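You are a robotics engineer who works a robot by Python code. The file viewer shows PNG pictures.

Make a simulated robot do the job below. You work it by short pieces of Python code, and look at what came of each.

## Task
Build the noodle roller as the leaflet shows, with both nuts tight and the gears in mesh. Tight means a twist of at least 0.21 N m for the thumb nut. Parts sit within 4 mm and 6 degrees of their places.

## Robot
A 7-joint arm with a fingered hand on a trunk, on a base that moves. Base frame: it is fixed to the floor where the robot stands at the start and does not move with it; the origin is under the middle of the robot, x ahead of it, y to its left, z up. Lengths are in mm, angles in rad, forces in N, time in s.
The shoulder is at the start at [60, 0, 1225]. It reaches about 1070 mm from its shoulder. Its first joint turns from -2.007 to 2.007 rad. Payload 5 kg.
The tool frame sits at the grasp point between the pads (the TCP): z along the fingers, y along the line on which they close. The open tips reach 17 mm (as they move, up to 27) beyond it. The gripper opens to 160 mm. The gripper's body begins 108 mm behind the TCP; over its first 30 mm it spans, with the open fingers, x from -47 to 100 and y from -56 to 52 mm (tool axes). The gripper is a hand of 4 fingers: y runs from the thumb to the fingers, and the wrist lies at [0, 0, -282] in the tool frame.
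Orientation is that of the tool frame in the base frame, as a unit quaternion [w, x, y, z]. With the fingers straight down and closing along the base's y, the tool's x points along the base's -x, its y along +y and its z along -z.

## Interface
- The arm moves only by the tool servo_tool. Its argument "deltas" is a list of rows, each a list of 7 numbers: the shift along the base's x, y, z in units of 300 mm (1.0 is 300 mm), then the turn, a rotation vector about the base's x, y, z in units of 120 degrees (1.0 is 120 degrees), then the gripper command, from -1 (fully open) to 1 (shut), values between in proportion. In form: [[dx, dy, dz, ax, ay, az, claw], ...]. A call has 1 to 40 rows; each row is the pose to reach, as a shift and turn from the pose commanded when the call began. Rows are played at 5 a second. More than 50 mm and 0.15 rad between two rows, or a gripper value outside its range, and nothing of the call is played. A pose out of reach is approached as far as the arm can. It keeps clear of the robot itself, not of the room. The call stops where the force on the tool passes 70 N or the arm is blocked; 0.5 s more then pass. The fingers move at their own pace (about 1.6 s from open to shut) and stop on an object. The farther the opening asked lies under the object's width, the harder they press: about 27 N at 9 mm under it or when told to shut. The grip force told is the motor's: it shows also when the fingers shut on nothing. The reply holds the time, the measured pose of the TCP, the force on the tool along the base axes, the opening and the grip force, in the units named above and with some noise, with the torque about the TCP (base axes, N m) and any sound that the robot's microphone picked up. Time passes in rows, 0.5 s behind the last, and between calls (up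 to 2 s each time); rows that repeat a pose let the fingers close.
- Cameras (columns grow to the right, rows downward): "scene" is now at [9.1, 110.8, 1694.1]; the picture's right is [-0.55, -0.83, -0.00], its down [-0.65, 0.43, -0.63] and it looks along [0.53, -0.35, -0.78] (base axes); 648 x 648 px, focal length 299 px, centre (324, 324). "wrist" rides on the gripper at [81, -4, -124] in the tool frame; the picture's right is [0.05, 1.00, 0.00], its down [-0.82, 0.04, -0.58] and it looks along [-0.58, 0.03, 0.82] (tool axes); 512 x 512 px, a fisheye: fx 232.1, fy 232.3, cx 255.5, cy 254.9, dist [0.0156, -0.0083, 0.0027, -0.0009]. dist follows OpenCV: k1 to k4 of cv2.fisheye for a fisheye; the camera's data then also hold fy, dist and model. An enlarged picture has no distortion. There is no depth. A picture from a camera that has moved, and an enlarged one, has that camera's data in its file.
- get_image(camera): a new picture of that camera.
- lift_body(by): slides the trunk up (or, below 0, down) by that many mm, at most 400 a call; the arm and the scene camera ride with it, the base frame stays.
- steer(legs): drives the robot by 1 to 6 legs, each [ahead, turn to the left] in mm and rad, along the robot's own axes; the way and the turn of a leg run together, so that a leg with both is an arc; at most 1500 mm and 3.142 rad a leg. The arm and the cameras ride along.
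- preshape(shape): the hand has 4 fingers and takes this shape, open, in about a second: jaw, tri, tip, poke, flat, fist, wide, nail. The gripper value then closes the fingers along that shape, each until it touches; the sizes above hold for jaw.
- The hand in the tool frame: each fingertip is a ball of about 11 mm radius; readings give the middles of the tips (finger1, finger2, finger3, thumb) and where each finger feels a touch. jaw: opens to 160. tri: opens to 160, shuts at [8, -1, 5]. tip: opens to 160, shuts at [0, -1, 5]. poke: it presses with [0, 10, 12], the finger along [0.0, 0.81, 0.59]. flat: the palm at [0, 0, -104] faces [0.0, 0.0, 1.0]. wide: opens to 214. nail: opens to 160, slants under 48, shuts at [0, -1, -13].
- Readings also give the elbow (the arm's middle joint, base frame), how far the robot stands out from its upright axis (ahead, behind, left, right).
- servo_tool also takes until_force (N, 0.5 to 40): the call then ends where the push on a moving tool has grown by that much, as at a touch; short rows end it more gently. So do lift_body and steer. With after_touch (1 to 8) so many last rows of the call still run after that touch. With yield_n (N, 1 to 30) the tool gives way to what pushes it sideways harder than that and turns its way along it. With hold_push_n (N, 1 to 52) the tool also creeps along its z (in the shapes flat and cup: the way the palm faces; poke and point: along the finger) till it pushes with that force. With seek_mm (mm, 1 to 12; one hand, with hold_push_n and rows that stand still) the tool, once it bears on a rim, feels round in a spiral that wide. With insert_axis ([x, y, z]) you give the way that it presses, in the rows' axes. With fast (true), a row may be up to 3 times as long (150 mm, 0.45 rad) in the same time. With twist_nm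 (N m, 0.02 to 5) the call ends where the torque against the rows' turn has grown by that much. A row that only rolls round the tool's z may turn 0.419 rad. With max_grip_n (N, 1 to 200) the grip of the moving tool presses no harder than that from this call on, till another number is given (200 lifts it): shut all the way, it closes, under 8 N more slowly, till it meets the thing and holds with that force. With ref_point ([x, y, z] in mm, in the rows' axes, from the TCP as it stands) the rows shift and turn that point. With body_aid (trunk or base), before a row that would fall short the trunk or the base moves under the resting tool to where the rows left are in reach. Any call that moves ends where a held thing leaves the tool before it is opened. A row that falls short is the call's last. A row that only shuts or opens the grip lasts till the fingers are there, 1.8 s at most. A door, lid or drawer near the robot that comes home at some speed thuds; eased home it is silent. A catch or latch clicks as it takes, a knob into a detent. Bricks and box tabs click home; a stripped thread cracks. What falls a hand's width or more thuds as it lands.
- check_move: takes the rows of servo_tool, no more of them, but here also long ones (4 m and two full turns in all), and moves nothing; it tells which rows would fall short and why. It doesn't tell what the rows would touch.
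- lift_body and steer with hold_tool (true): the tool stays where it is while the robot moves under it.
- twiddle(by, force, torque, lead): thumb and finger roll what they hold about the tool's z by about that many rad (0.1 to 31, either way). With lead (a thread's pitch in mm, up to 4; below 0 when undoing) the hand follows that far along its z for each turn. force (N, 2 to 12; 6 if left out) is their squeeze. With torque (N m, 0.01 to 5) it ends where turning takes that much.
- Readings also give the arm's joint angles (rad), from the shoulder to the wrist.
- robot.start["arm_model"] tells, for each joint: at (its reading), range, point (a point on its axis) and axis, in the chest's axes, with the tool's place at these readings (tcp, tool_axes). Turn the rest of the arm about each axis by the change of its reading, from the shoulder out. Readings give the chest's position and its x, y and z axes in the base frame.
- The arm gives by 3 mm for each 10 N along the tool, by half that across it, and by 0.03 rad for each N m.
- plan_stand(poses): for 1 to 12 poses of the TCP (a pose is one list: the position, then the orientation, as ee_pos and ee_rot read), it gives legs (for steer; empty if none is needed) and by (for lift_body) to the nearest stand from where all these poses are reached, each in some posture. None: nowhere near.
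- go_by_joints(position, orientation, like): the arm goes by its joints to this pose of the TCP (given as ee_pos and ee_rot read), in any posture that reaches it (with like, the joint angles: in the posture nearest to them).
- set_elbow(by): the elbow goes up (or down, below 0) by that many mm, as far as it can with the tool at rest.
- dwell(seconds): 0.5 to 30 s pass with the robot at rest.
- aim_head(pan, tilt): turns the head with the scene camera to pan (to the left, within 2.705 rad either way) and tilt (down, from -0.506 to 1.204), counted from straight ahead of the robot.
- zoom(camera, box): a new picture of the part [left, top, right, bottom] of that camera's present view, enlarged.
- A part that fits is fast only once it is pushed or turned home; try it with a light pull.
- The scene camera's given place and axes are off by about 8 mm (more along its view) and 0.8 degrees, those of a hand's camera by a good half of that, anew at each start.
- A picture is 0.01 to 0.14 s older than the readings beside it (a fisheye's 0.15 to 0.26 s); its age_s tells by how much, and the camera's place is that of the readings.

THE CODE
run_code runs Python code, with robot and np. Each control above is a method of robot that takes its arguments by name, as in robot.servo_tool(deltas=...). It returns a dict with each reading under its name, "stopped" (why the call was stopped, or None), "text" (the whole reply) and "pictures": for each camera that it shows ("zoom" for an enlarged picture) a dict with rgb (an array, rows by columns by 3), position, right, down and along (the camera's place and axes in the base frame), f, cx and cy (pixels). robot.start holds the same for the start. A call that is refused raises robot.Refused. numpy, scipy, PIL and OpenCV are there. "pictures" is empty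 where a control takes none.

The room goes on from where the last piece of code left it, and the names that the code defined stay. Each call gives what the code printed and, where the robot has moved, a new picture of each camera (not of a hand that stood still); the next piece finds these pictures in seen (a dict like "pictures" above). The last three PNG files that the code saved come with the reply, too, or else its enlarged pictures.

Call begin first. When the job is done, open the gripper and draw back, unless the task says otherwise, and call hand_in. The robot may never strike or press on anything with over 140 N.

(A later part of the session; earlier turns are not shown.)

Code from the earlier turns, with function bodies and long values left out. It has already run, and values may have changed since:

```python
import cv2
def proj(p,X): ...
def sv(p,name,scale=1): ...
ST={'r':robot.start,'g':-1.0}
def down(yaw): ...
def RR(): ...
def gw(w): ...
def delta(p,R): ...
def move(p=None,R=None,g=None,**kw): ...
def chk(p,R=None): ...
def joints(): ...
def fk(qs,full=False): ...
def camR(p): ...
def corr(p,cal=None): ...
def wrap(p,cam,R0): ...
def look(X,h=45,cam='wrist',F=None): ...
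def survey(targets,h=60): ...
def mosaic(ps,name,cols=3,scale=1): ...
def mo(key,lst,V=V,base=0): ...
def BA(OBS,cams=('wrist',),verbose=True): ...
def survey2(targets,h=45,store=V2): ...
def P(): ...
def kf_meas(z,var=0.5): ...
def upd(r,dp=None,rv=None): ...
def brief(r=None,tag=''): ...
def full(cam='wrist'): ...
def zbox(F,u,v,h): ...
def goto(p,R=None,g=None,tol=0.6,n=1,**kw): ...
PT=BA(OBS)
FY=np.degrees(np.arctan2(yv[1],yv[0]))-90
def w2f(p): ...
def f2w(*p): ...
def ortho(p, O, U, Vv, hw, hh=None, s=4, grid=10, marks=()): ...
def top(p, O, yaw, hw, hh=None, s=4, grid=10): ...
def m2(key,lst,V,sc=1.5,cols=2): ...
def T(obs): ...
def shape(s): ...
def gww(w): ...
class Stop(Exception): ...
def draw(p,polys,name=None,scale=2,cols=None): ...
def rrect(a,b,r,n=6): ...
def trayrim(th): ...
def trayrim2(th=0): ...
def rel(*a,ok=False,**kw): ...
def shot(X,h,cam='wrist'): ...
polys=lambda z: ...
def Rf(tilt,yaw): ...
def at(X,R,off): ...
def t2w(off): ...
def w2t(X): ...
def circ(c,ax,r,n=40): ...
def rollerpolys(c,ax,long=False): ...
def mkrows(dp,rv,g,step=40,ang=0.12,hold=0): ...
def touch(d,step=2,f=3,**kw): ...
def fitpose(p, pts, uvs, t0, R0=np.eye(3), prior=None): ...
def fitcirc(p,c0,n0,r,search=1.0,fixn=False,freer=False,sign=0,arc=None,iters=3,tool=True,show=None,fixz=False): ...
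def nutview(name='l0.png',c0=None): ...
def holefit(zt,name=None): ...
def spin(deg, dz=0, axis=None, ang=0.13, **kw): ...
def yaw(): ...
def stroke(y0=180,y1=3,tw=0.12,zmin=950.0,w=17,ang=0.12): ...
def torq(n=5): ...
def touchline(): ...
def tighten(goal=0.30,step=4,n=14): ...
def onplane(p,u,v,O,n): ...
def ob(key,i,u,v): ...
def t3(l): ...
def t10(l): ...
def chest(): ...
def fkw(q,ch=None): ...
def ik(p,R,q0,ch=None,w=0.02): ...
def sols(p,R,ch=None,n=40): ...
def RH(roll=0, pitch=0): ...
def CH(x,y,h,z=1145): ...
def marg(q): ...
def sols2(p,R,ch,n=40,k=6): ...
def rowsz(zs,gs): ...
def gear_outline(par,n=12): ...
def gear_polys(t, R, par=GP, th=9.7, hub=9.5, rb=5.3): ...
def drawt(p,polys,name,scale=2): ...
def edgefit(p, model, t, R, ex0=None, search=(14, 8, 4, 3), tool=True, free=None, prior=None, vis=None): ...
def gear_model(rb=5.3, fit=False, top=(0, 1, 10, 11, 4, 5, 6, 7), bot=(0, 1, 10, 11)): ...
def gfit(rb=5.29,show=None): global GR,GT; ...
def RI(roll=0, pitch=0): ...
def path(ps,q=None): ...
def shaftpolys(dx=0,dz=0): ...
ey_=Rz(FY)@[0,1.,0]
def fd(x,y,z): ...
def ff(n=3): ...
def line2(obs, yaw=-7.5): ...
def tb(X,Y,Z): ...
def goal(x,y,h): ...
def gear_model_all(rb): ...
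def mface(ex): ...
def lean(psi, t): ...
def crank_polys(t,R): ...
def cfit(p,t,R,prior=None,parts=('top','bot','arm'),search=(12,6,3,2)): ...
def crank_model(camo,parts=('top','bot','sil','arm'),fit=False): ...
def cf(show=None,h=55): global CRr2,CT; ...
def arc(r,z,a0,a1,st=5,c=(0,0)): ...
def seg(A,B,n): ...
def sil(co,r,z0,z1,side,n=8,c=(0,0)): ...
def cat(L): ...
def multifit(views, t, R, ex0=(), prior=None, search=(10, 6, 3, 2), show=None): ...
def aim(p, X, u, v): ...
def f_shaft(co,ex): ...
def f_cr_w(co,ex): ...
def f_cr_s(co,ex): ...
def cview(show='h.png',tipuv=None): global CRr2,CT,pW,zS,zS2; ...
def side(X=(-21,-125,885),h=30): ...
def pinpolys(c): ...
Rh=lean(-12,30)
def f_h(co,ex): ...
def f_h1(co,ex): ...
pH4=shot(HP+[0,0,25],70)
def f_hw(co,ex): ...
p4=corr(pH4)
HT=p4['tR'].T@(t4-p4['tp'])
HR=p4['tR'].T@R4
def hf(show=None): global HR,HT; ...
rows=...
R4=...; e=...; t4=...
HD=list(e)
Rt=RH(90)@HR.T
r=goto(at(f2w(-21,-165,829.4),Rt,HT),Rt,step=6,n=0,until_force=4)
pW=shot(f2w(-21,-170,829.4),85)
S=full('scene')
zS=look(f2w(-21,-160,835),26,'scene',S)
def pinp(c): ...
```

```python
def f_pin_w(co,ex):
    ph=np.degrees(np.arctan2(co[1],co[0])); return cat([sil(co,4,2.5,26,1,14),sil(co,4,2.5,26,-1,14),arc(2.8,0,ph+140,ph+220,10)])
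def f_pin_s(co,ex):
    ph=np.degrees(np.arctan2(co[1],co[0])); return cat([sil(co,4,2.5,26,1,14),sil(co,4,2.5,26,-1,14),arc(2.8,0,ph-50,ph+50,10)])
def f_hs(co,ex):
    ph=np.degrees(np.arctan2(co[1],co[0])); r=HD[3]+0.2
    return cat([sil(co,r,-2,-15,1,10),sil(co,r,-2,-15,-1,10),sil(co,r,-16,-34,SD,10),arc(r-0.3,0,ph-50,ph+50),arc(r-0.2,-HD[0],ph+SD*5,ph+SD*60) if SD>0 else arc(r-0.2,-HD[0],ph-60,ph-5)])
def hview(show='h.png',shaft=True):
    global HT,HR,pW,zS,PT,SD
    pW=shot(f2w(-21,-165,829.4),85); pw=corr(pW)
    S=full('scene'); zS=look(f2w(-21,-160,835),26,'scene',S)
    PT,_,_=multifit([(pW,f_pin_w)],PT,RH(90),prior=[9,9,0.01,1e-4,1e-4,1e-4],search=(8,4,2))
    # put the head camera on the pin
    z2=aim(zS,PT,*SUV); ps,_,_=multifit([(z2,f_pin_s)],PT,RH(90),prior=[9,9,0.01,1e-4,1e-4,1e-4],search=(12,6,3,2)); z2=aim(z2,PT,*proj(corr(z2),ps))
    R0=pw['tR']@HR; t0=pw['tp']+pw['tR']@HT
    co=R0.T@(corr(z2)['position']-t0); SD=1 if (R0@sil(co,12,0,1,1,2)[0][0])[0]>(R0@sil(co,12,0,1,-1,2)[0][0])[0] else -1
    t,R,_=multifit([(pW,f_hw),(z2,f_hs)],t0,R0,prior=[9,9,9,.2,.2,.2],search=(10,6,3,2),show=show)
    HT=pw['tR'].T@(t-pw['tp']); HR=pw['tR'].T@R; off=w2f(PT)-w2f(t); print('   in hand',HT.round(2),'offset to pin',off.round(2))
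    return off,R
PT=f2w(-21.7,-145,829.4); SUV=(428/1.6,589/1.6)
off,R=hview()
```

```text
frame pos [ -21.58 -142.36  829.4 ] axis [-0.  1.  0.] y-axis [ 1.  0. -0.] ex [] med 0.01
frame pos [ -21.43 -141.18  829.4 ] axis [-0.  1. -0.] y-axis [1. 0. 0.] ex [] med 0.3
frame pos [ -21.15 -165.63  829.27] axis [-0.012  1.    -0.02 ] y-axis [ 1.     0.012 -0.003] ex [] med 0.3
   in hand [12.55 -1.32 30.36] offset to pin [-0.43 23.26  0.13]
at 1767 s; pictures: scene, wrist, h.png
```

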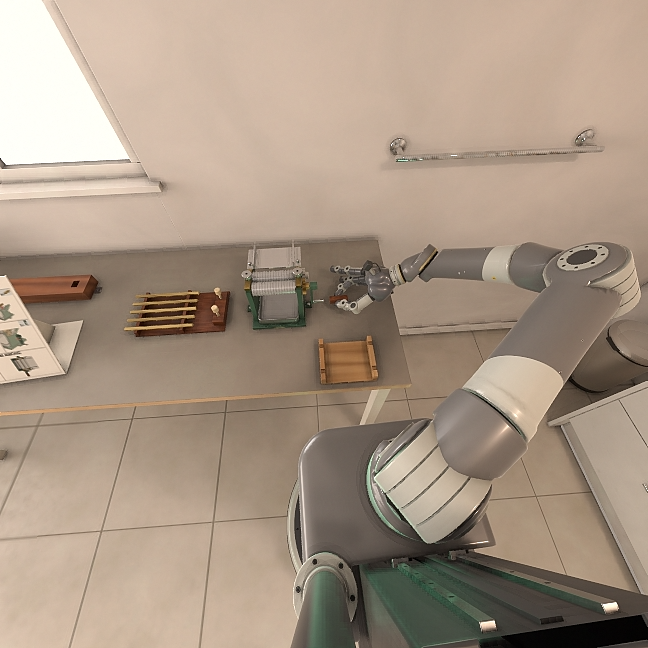

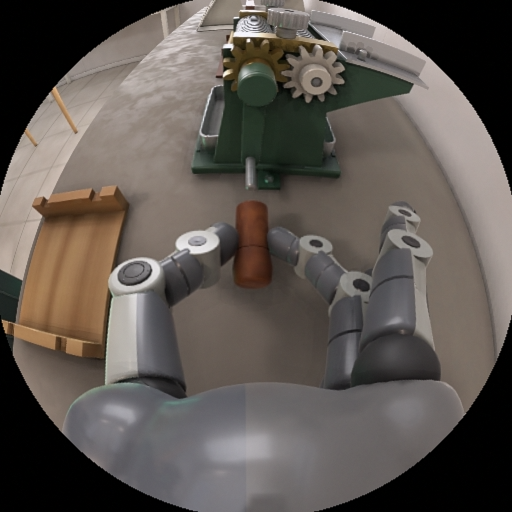

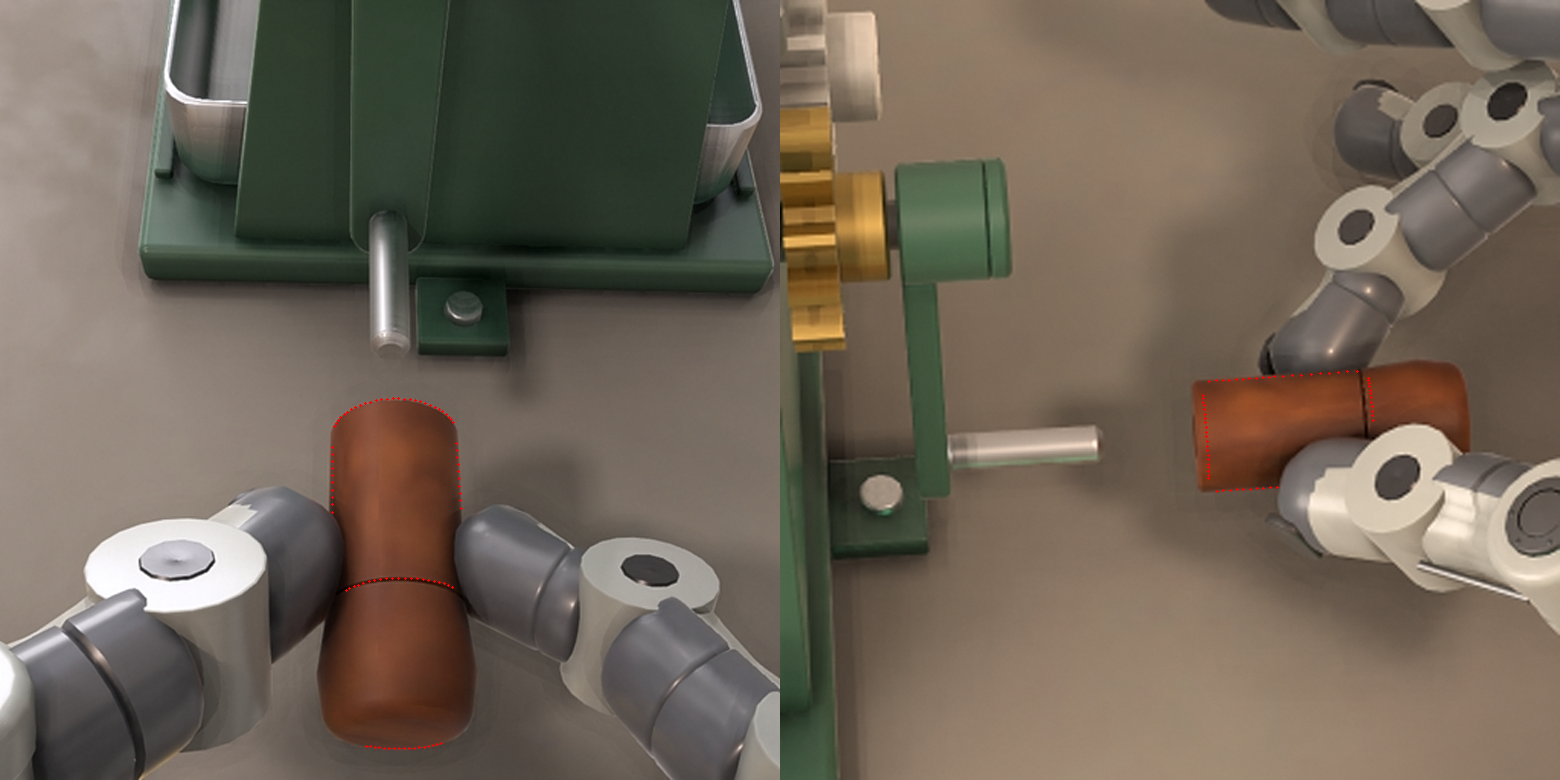

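```python
def f_pin_w(co,ex): return cat([sil(co,4,2.5,26,1,14),sil(co,4,2.5,26,-1,14)])
PT=f2w(-21.55,-144.6,829.4)
Rt=RH(90)@HR.T
m=t2w(HT)+fd(off[0],15.5,off[2])
r=move(at(m,Rt,HT),Rt,step=5,hold=2)
def hview(show='h.png'):
    global HT,HR,pW,zS,PT,SD
    pW=shot(f2w(-21,-160,829.4),85); pw=corr(pW)
    S=full('scene'); zS=look(f2w(-21,-160,835),26,'scene',S)
    PT,_,_=multifit([(pW,f_pin_w)],PT,RH(90),prior=[9,0.3,0.01,1e-4,1e-4,1e-4],search=(8,4,2))
    z2=aim(zS,PT,*SUV); ps,_,_=multifit([(z2,f_pin_w)],PT,RH(90),prior=[9,0.3,0.01,1e-4,1e-4,1e-4],search=(16,8,3,2)); z2=aim(z2,PT,*proj(corr(z2),ps))
    R0=pw['tR']@HR; t0=pw['tp']+pw['tR']@HT
    t,R,_=multifit([(pW,f_hw),(z2,f_hs)],t0,R0,prior=[9,9,9,.2,.2,.2],search=(10,6,3,2),show=show)
    HT=pw['tR'].T@(t-pw['tp']); HR=pw['tR'].T@R; off=w2f(PT)-w2f(t); print('   in hand',HT.round(2),'offset to pin',off.round(2))
    return off,R
off,R=hview()
T0,F0=torq(4); print(T0,F0)
```

```text
t 1768.5 p [ 555.3 -897.8  834.6] q [-0.313, 0.667, 0.559, 0.381] F [0.4, 0.1, 0.7] T [-0.01, 0.04, 0.01] w 20.5 gf 15.7 | stop: None | mean force: [-0.1, -0.17, 0.16] ; touch: [-, [1.6, 11.1, 4.9], -, [-0.8, -11.3, 4.1]]
frame pos [ -21.7  -144.62  829.4 ] axis [-0.  1. -0.] y-axis [1. 0. 0.] ex [] med 0.03
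frame pos [ -21.74 -144.62  829.4 ] axis [-0.  1. -0.] y-axis [1. 0. 0.] ex [] med 0.18
frame pos [ -21.79 -149.67  829.3 ] axis [ 0.006  1.    -0.008] y-axis [ 1.    -0.006  0.007] ex [] med 0.19
   in hand [12.39 -1.29 30.52] offset to pin [0.09 5.05 0.1 ]
[ 0.017  0.003 -0.007] [-0.375  0.05  -0.025]
at 1771 s; pictures: scene, wrist, h.png
```

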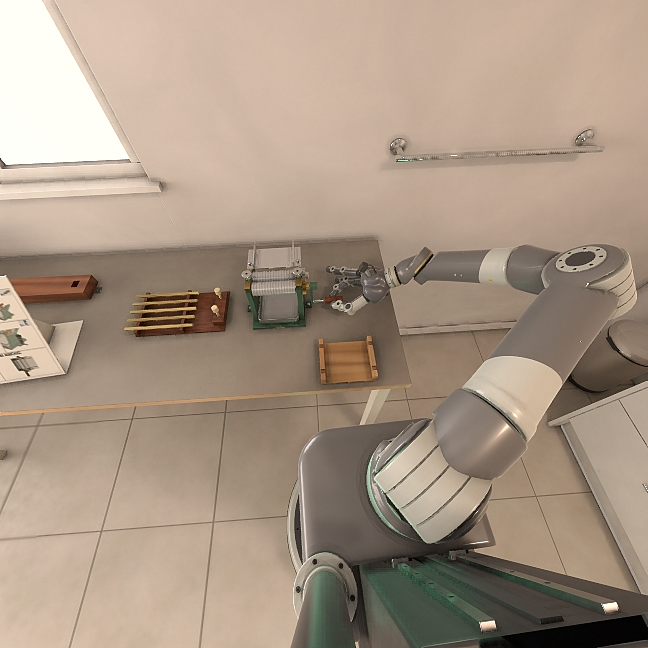

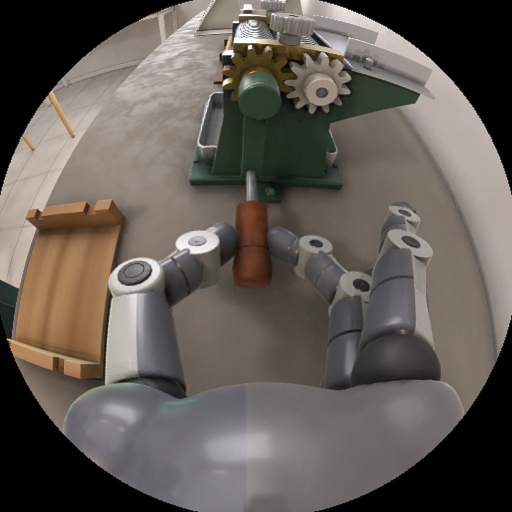

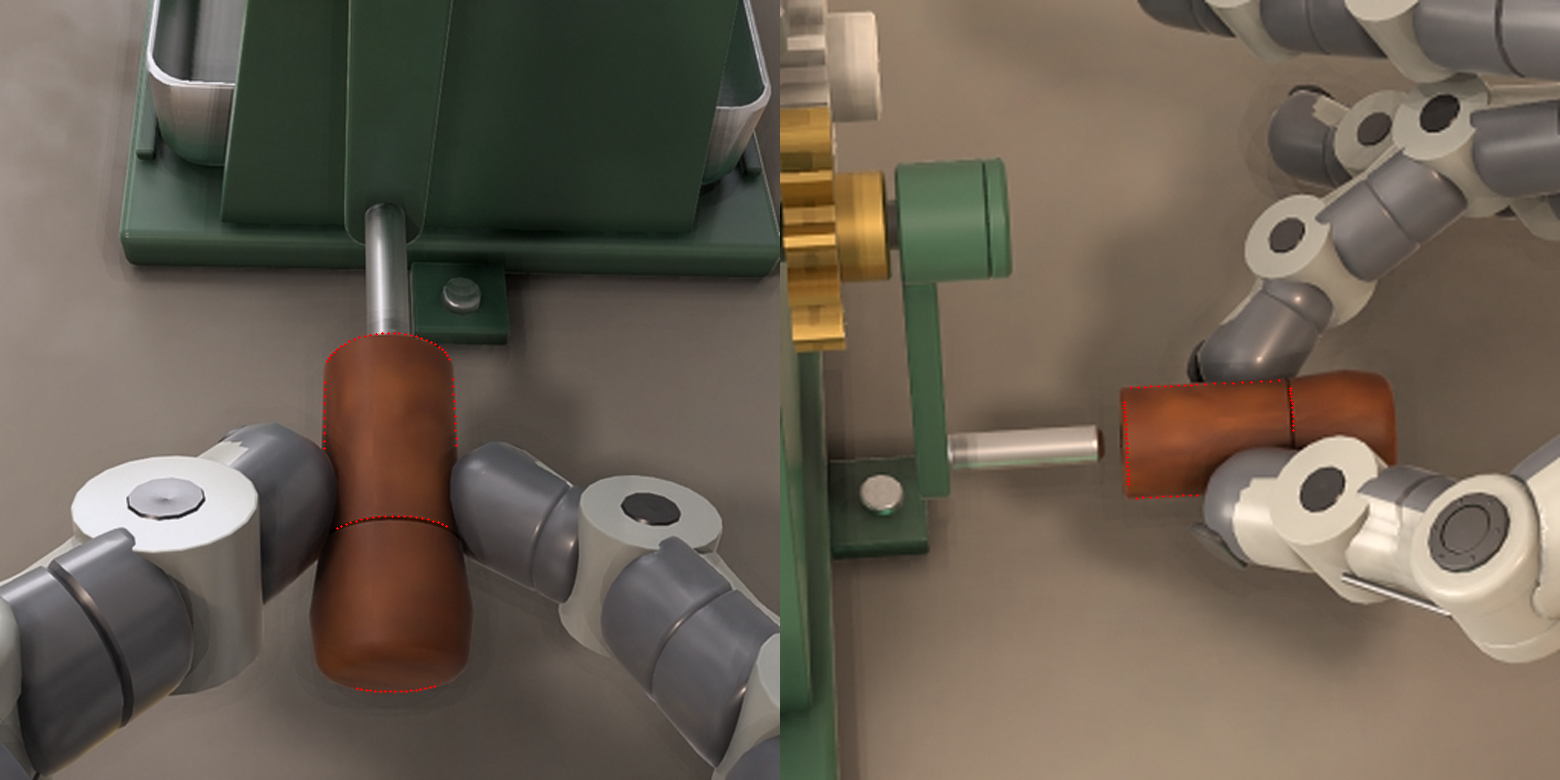

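```python
for i in range(6):
    r=touch(fd(0,4,0),step=0.8,f=4,q=True); snd=[l for l in r['text'].split('\n') if 'heard' in l]; f_,t_=ff(); print(w2f(t2w(HT)).round(1),f_,t_,snd,r['stopped'] is not None)
    if r['stopped'] or f_[1]<-3 or snd: break
    r=rel(fd(0.08*f_[0],0,0.08*f_[2]),q=True)
mosaic([cv2.resize(shot(f2w(-21,-150,829.4),85)['rgb'],(648,648)),side((-21,-140,845),26)],'h.png',2,1.2)
```

```text
[ -21.7 -145.5  829.2] [ 0.33 -0.14 -0.01] [-0.02  -0.005  0.011] [] False
[ -21.6 -141.3  829. ] [ 0.84 -0.18  0.32] [-0.014 -0.004  0.008] [] False
[ -21.6 -137.4  828.7] [ 0.55 -0.31  0.19] [-0.012  0.006  0.004] [] False
[ -21.7 -133.6  828.7] [ 0.27 -0.22  0.42] [-0.017 -0.001  0.004] [] False
[ -21.9 -130.   828.7] [ 0.4  -0.13  0.26] [ 0.006 -0.025  0.028] [] False
[ -22.  -125.9  828.6] [ 0.14 -0.5   0.42] [-0.007 -0.007 -0.003] [] False
at 1790 s; pictures: scene, wrist, h.png
```

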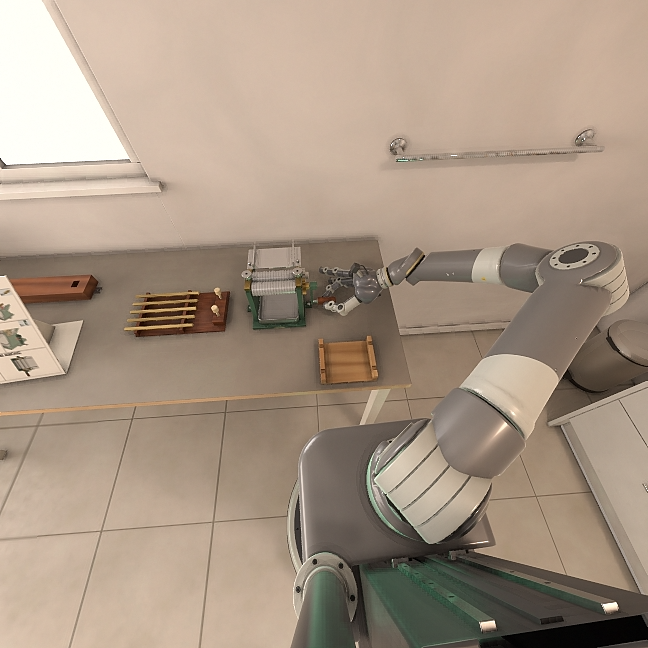

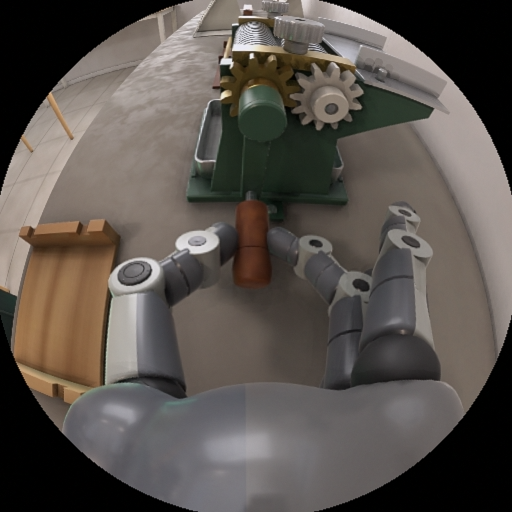

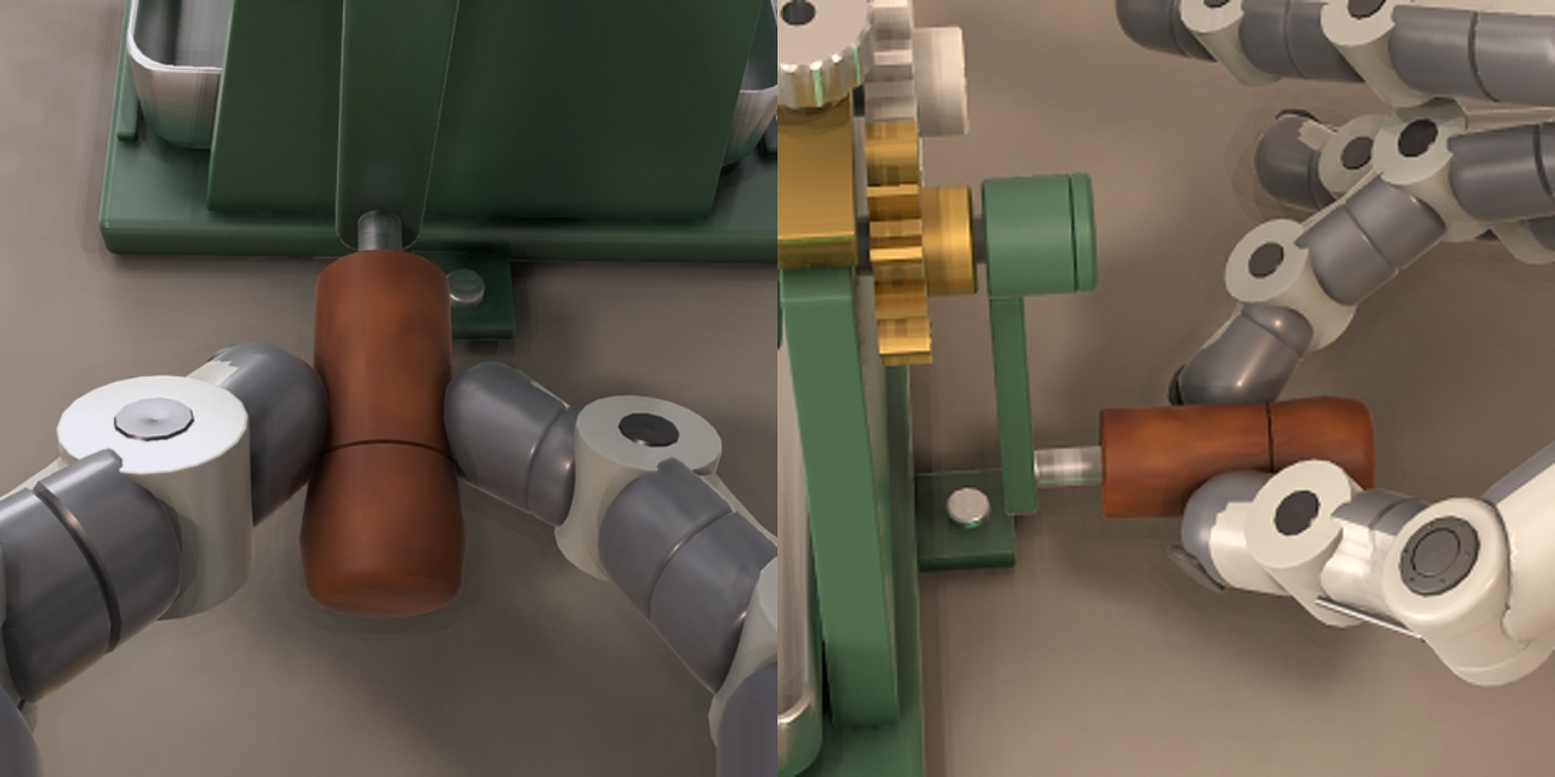

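```python
for i in range(8):
    r=touch(fd(0,4 if i<3 else 2,0),step=0.8,f=8,q=True); snd=[l for l in r['text'].split('\n') if 'heard' in l]; f_,t_=ff(); print(w2f(t2w(HT)).round(1),f_,t_,snd,r['stopped'] is not None)
    if r['stopped'] or f_[1]<-7 or snd: break
    r=rel(fd(0.08*f_[0],0,0.08*f_[2]),q=True)
z0=side((-21,-125,865),30)
mosaic([cv2.resize(shot(f2w(-21,-135,829.4),85)['rgb'],(648,648)),z0],'h.png',2,1.2)
```

```text
[ -21.8 -122.4  828.9] [ 0.19 -2.38  2.33] [-0.025  0.001  0.008] [] False
[ -21.6 -117.9  829.1] [ 0.43 -0.16 -0.61] [-0.012 -0.014 -0.006] [] False
[ -21.9 -113.8  828.8] [0.43 0.11 0.12] [-0.021 -0.002  0.028] [] False
[ -21.6 -111.6  829.1] [ 0.26 -2.13  3.02] [-0.006  0.01   0.021] [] False
[ -21.1 -109.5  829.5] [-0.44 -3.74  2.29] [-0.016 -0.038  0.031] ['heard: snap'] False
at 1805 s; pictures: scene, wrist, h.png
```

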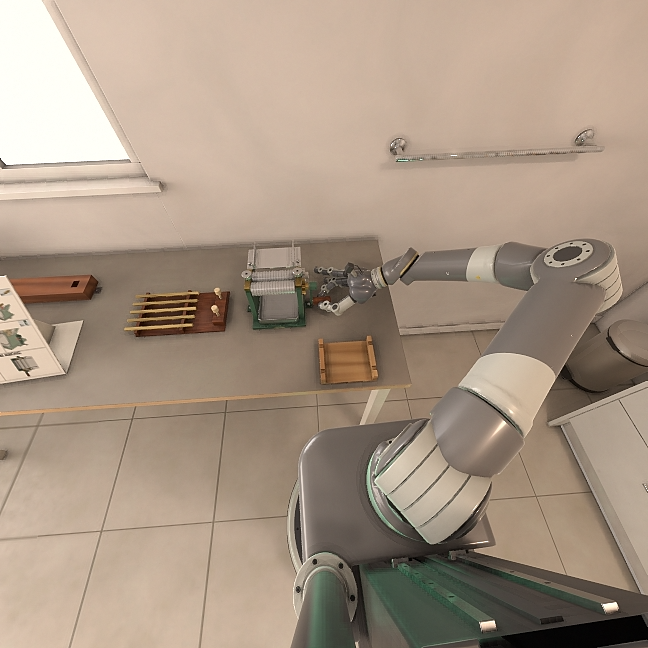

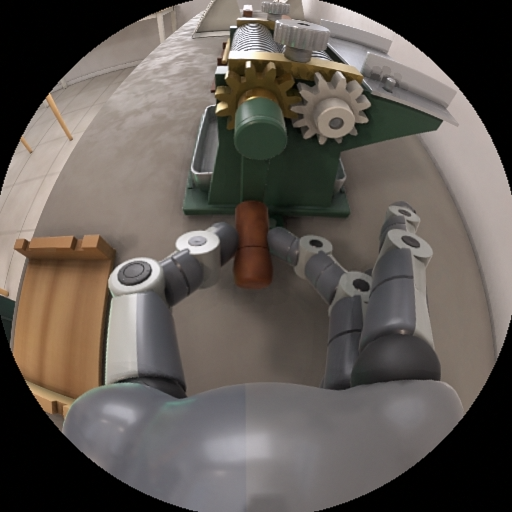

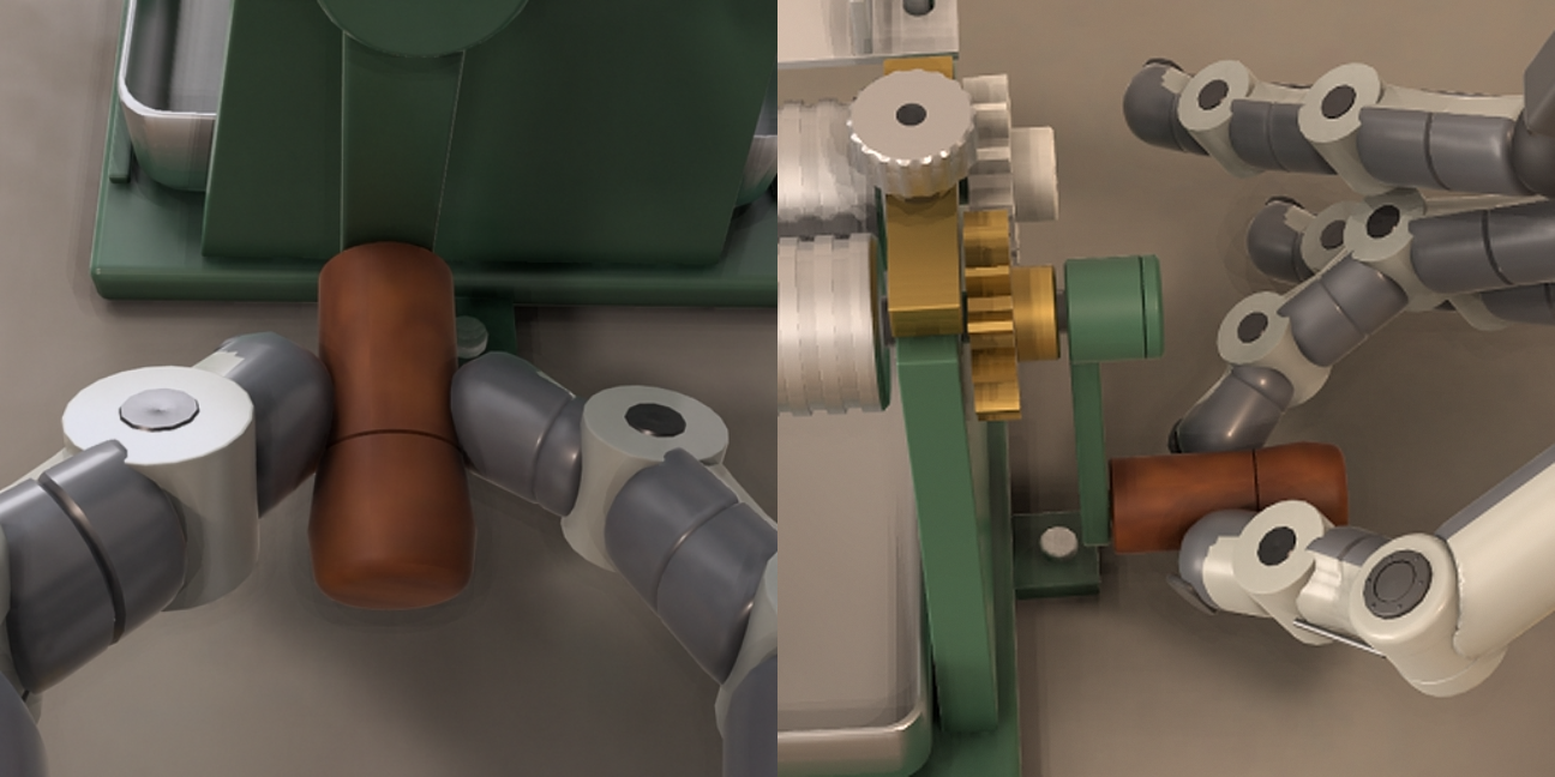

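```python
for i in range(6):
    r=rel(fd(0,-1.0,0.05),hold=1,q=True,ok=True); f_,t_=ff(2); print(np.round(w2f(ST['r']['ee_pos']),1),f_,touchline())
    if f_[1]>2.5 or (i>=3 and f_[1]>1.2): break
z1=side((-21,-125,865),30); mosaic([z0,z1],'h.png',2,1.2)
```

```text
[ -20.3 -142.9  834.9] [-0.56 -1.33  0.52] ['touch: [-, [0.1, 11.5, 4.5], -, [-1.7, -10.8, 4.4]]']
[ -20.9 -144.6  833.8] [-0.39  2.02  0.88] ['touch: [-, [-0.6, 10.9, 5.3], -, [-1.4, -11.7, 3.9]]']
[ -20.8 -144.7  833.8] [0.07 2.33 1.32] ['touch: [-, [-0.7, 11.5, 5.1], -, [-0.9, -11.6, 3.6]]']
[ -20.1 -145.8  833.8] [-0.16  2.55  0.52] ['touch: [-, [-0.1, 11.0, 5.2], -, [-1.2, -11.1, 4.7]]']
at 1811 s; pictures: scene, wrist, h.png
```

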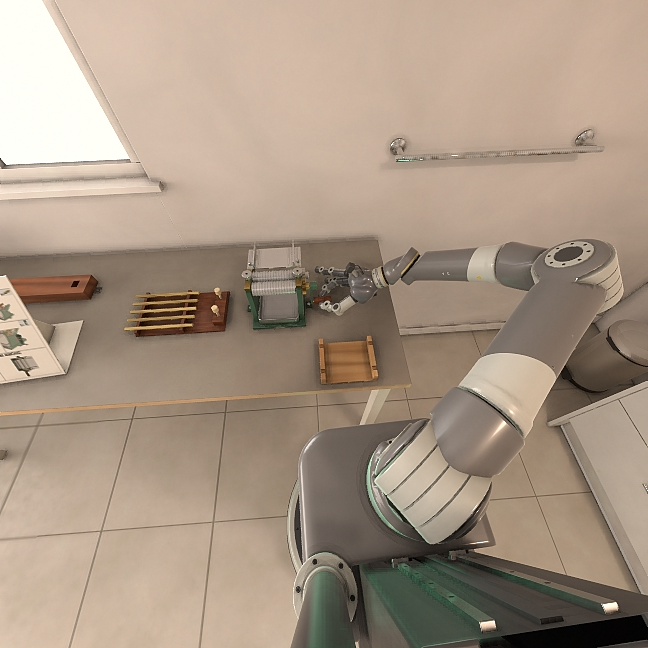

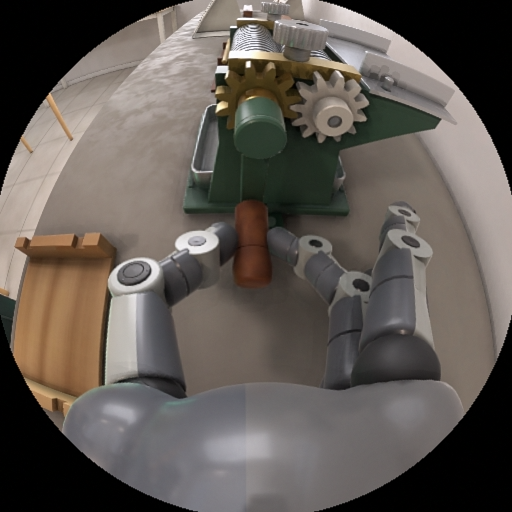

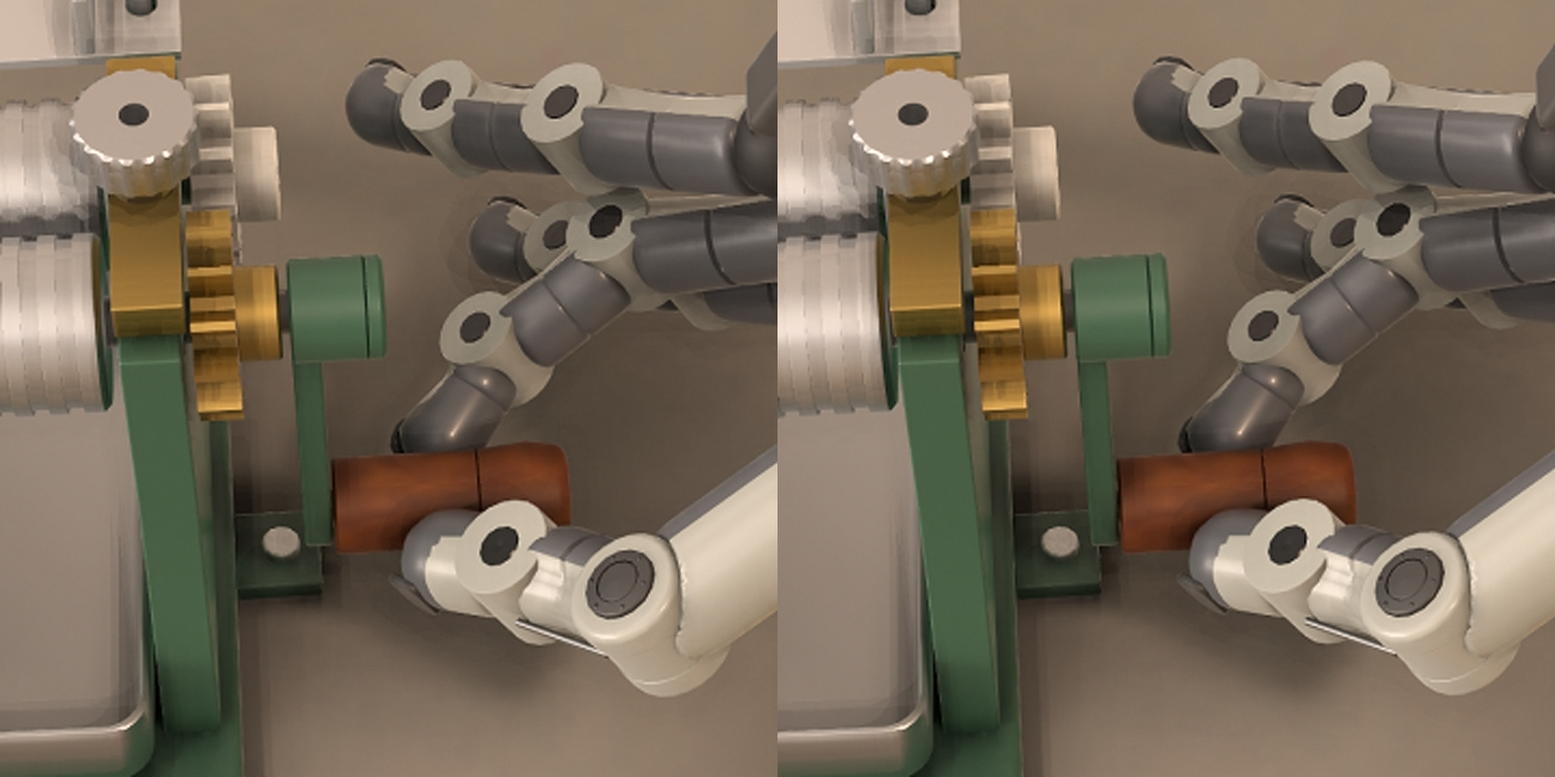

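```python
r=rel(fd(0,0.6,0),hold=1,q=True)
r=rel(g=gw(46),hold=6,ok=True); print(r['fingertips'])
r=touch(fd(0,-45,20),step=5,f=3)
r=rel(fd(0,-25,50),step=15); joints()
pF=shot(f2w(0,-110,865),100); 
draw(pF,[circ(f2w(-21,-128,904.4),ey_,12),circ(f2w(-21,-171,829.4),ey_,10),circ(f2w(21,-104,904.4),ey_,11)],'a.png',2)
S=full('scene'); z=look(f2w(10,-40,870),52,'scene',S); sv(z,'z.png',1.8)
```

```text
t 1814.6 p [ 561.1 -861.7  834.6] q [-0.313, 0.667, 0.559, 0.381] F [-0.5, -0.8, 0.5] T [0.01, 0.03, 0.04] w 46.1 gf 0.1 | stop: None | mean force: [-0.08, 0.48, 0.19]
[[29.9, 116.6, -8.1], [-0.2, 33.4, 6.7], [-30.2, 125.2, -15.2], [0.5, -36.3, 3.9]]
 t 1817.1 p [ 555.2 -905.9  854.9] q [-0.312, 0.667, 0.559, 0.38] F [0.2, 0.8, 0.6] T [0.03, -0.02, -0.01] w 46.1 gf 0.0 | stop: None | 
 t 1818.6 p [ 551.4 -930.3  905.3] q [-0.312, 0.667, 0.559, 0.38] F [-0.5, 0.2, 1.1] T [0.0, 0.0, -0.01] w 46.1 gf 0.1 | stop: None | 
J [1.061, 1.154, 0.918, 1.714, -0.096, 1.061, -0.738] elbow [183.5, -1223.1, 1276.9] trunk [-752.0, 238.0] xy [-50.4, -895.2, -0.094] out [741.0, 302.0, 345.0, 386.0]
at 1819 s; pictures: scene, wrist, a.png, z.png
```

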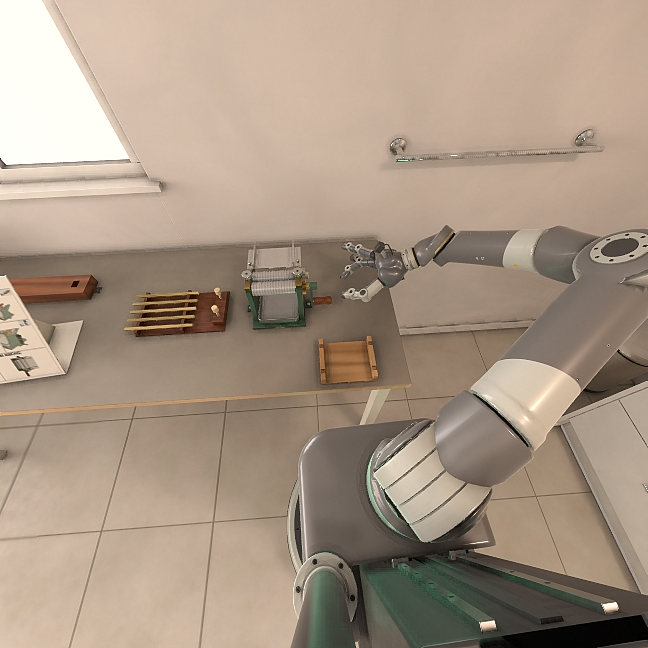

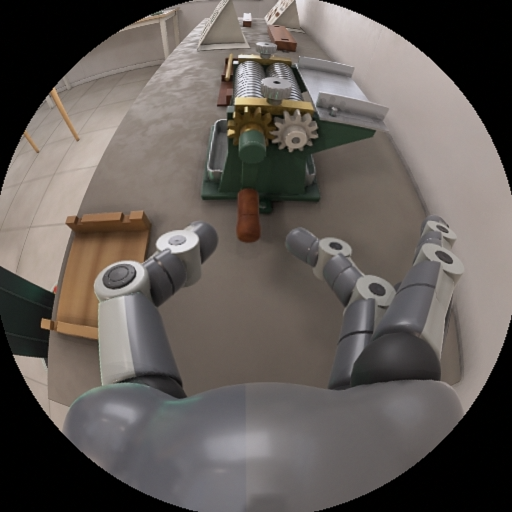

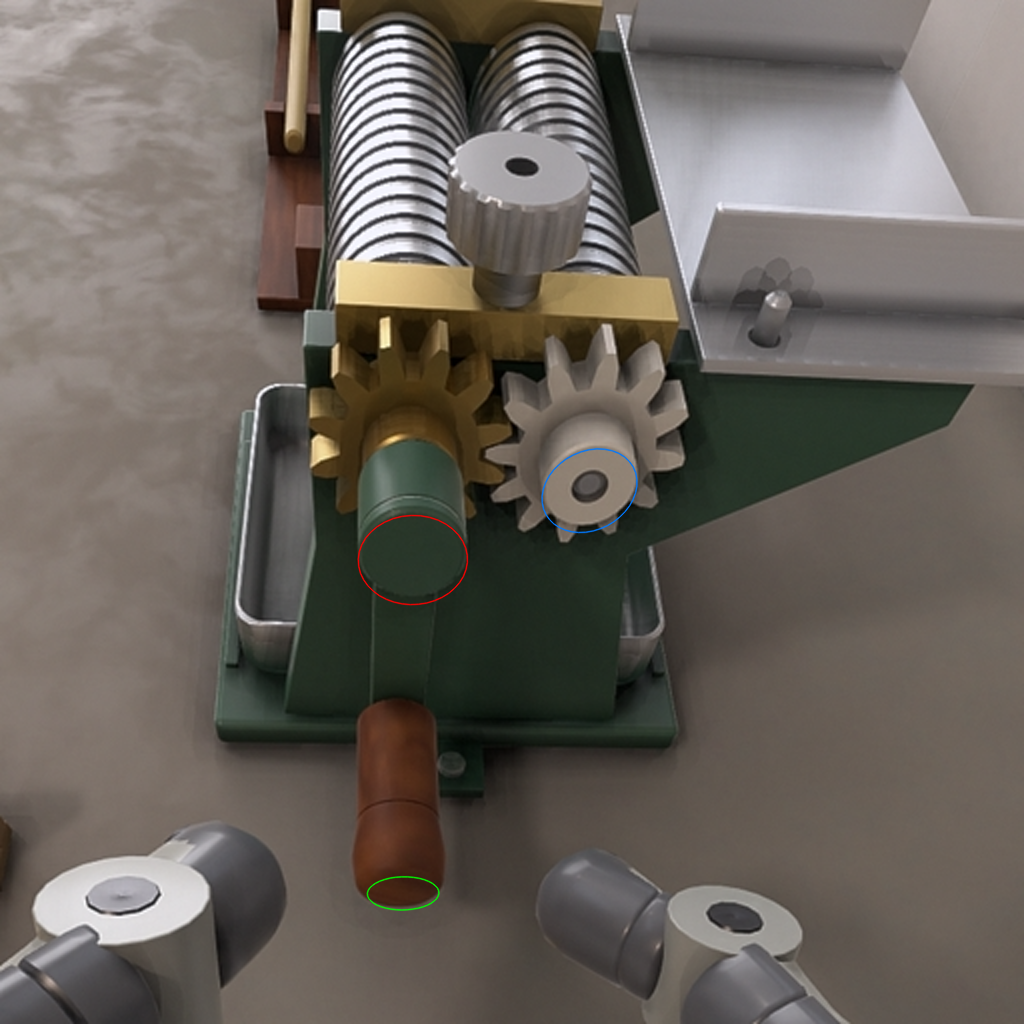

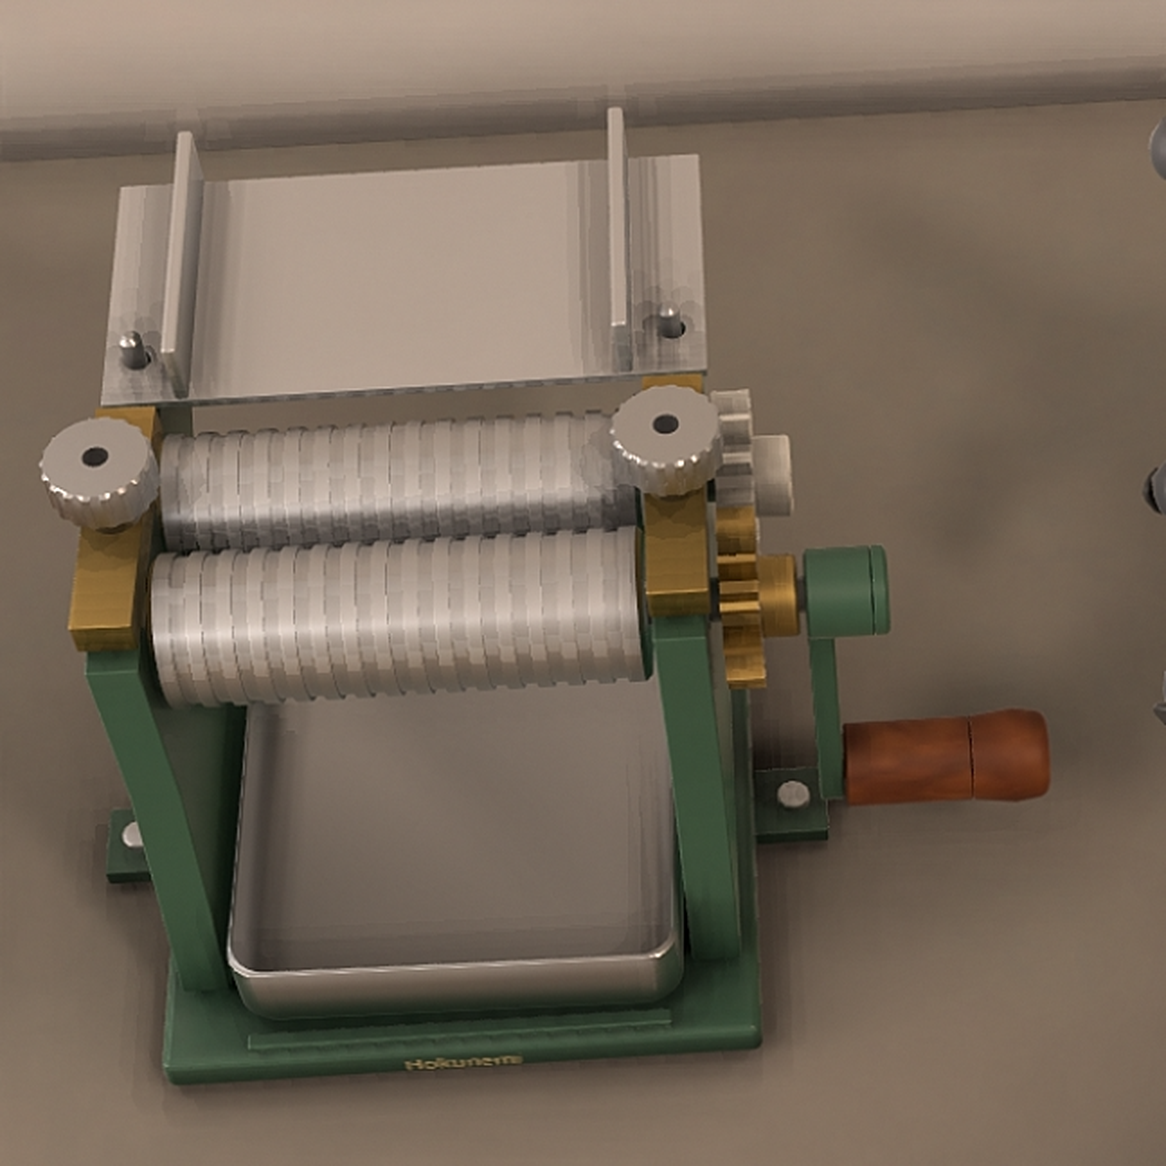

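```python
r=move(f2w(-40,-250,1030),RH(90,70),step=35,q=True)
r=move((420,-960,1100),down(FY-45),step=40); 
shape('jaw'); r=rel(g=-1.0,hold=3,max_grip_n=200); joints()
upd(robot.dwell(seconds=3)); brief()
upd(robot.aim_head(pan=0.45,tilt=0.85))
S=full('scene')
s0=robot.start['pictures']['scene']
s0w=wrap(dict(s0),'scene',camR(s0))
a=top(s0w,[640,-330,790],-7.5,800,330,0.95,0); b=top(S,[640,-330,790],-7.5,800,330,0.95,0)
mosaic([a,b],'cmp.png',1)
z=look(f2w(10,-40,870),55,'scene',S); sv(z,'z.png',1.6)
```

```text
t 1823.8 p [ 420.9 -959.8 1100.9] q [-0.001, 0.445, 0.895, -0.001] F [0.3, -0.6, -0.5] T [0.02, -0.02, -0.01] w 46.1 gf 0.0 | stop: None | 
 t 1825.6 p [ 420.8 -960.2 1100.9] q [-0.001, 0.442, 0.897, -0.001] F [0.9, 0.0, -0.1] T [0.04, 0.03, 0.0] w 159.2 gf 0.0 | stop: None | mean force: [0.08, 0.09, 0.01]
J [1.03, 0.047, 1.004, 2.026, -0.405, 1.288, -1.112] elbow [57.3, -924.5, 1528.9] trunk [-752.0, 238.0] xy [-50.4, -895.2, -0.094] out [578.0, 302.0, 345.0, 345.0]
 t 1828.6 p [ 420.8 -960.2 1100.9] q [-0.001, 0.442, 0.897, -0.001] F [-0.5, -0.2, 0.5] T [0.0, 0.05, 0.0] w 159.2 gf 0.0 | stop: None | mean force: [0.08, -0.01, -0.03]
at 1830 s; pictures: scene, wrist, cmp.png, z.png
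```

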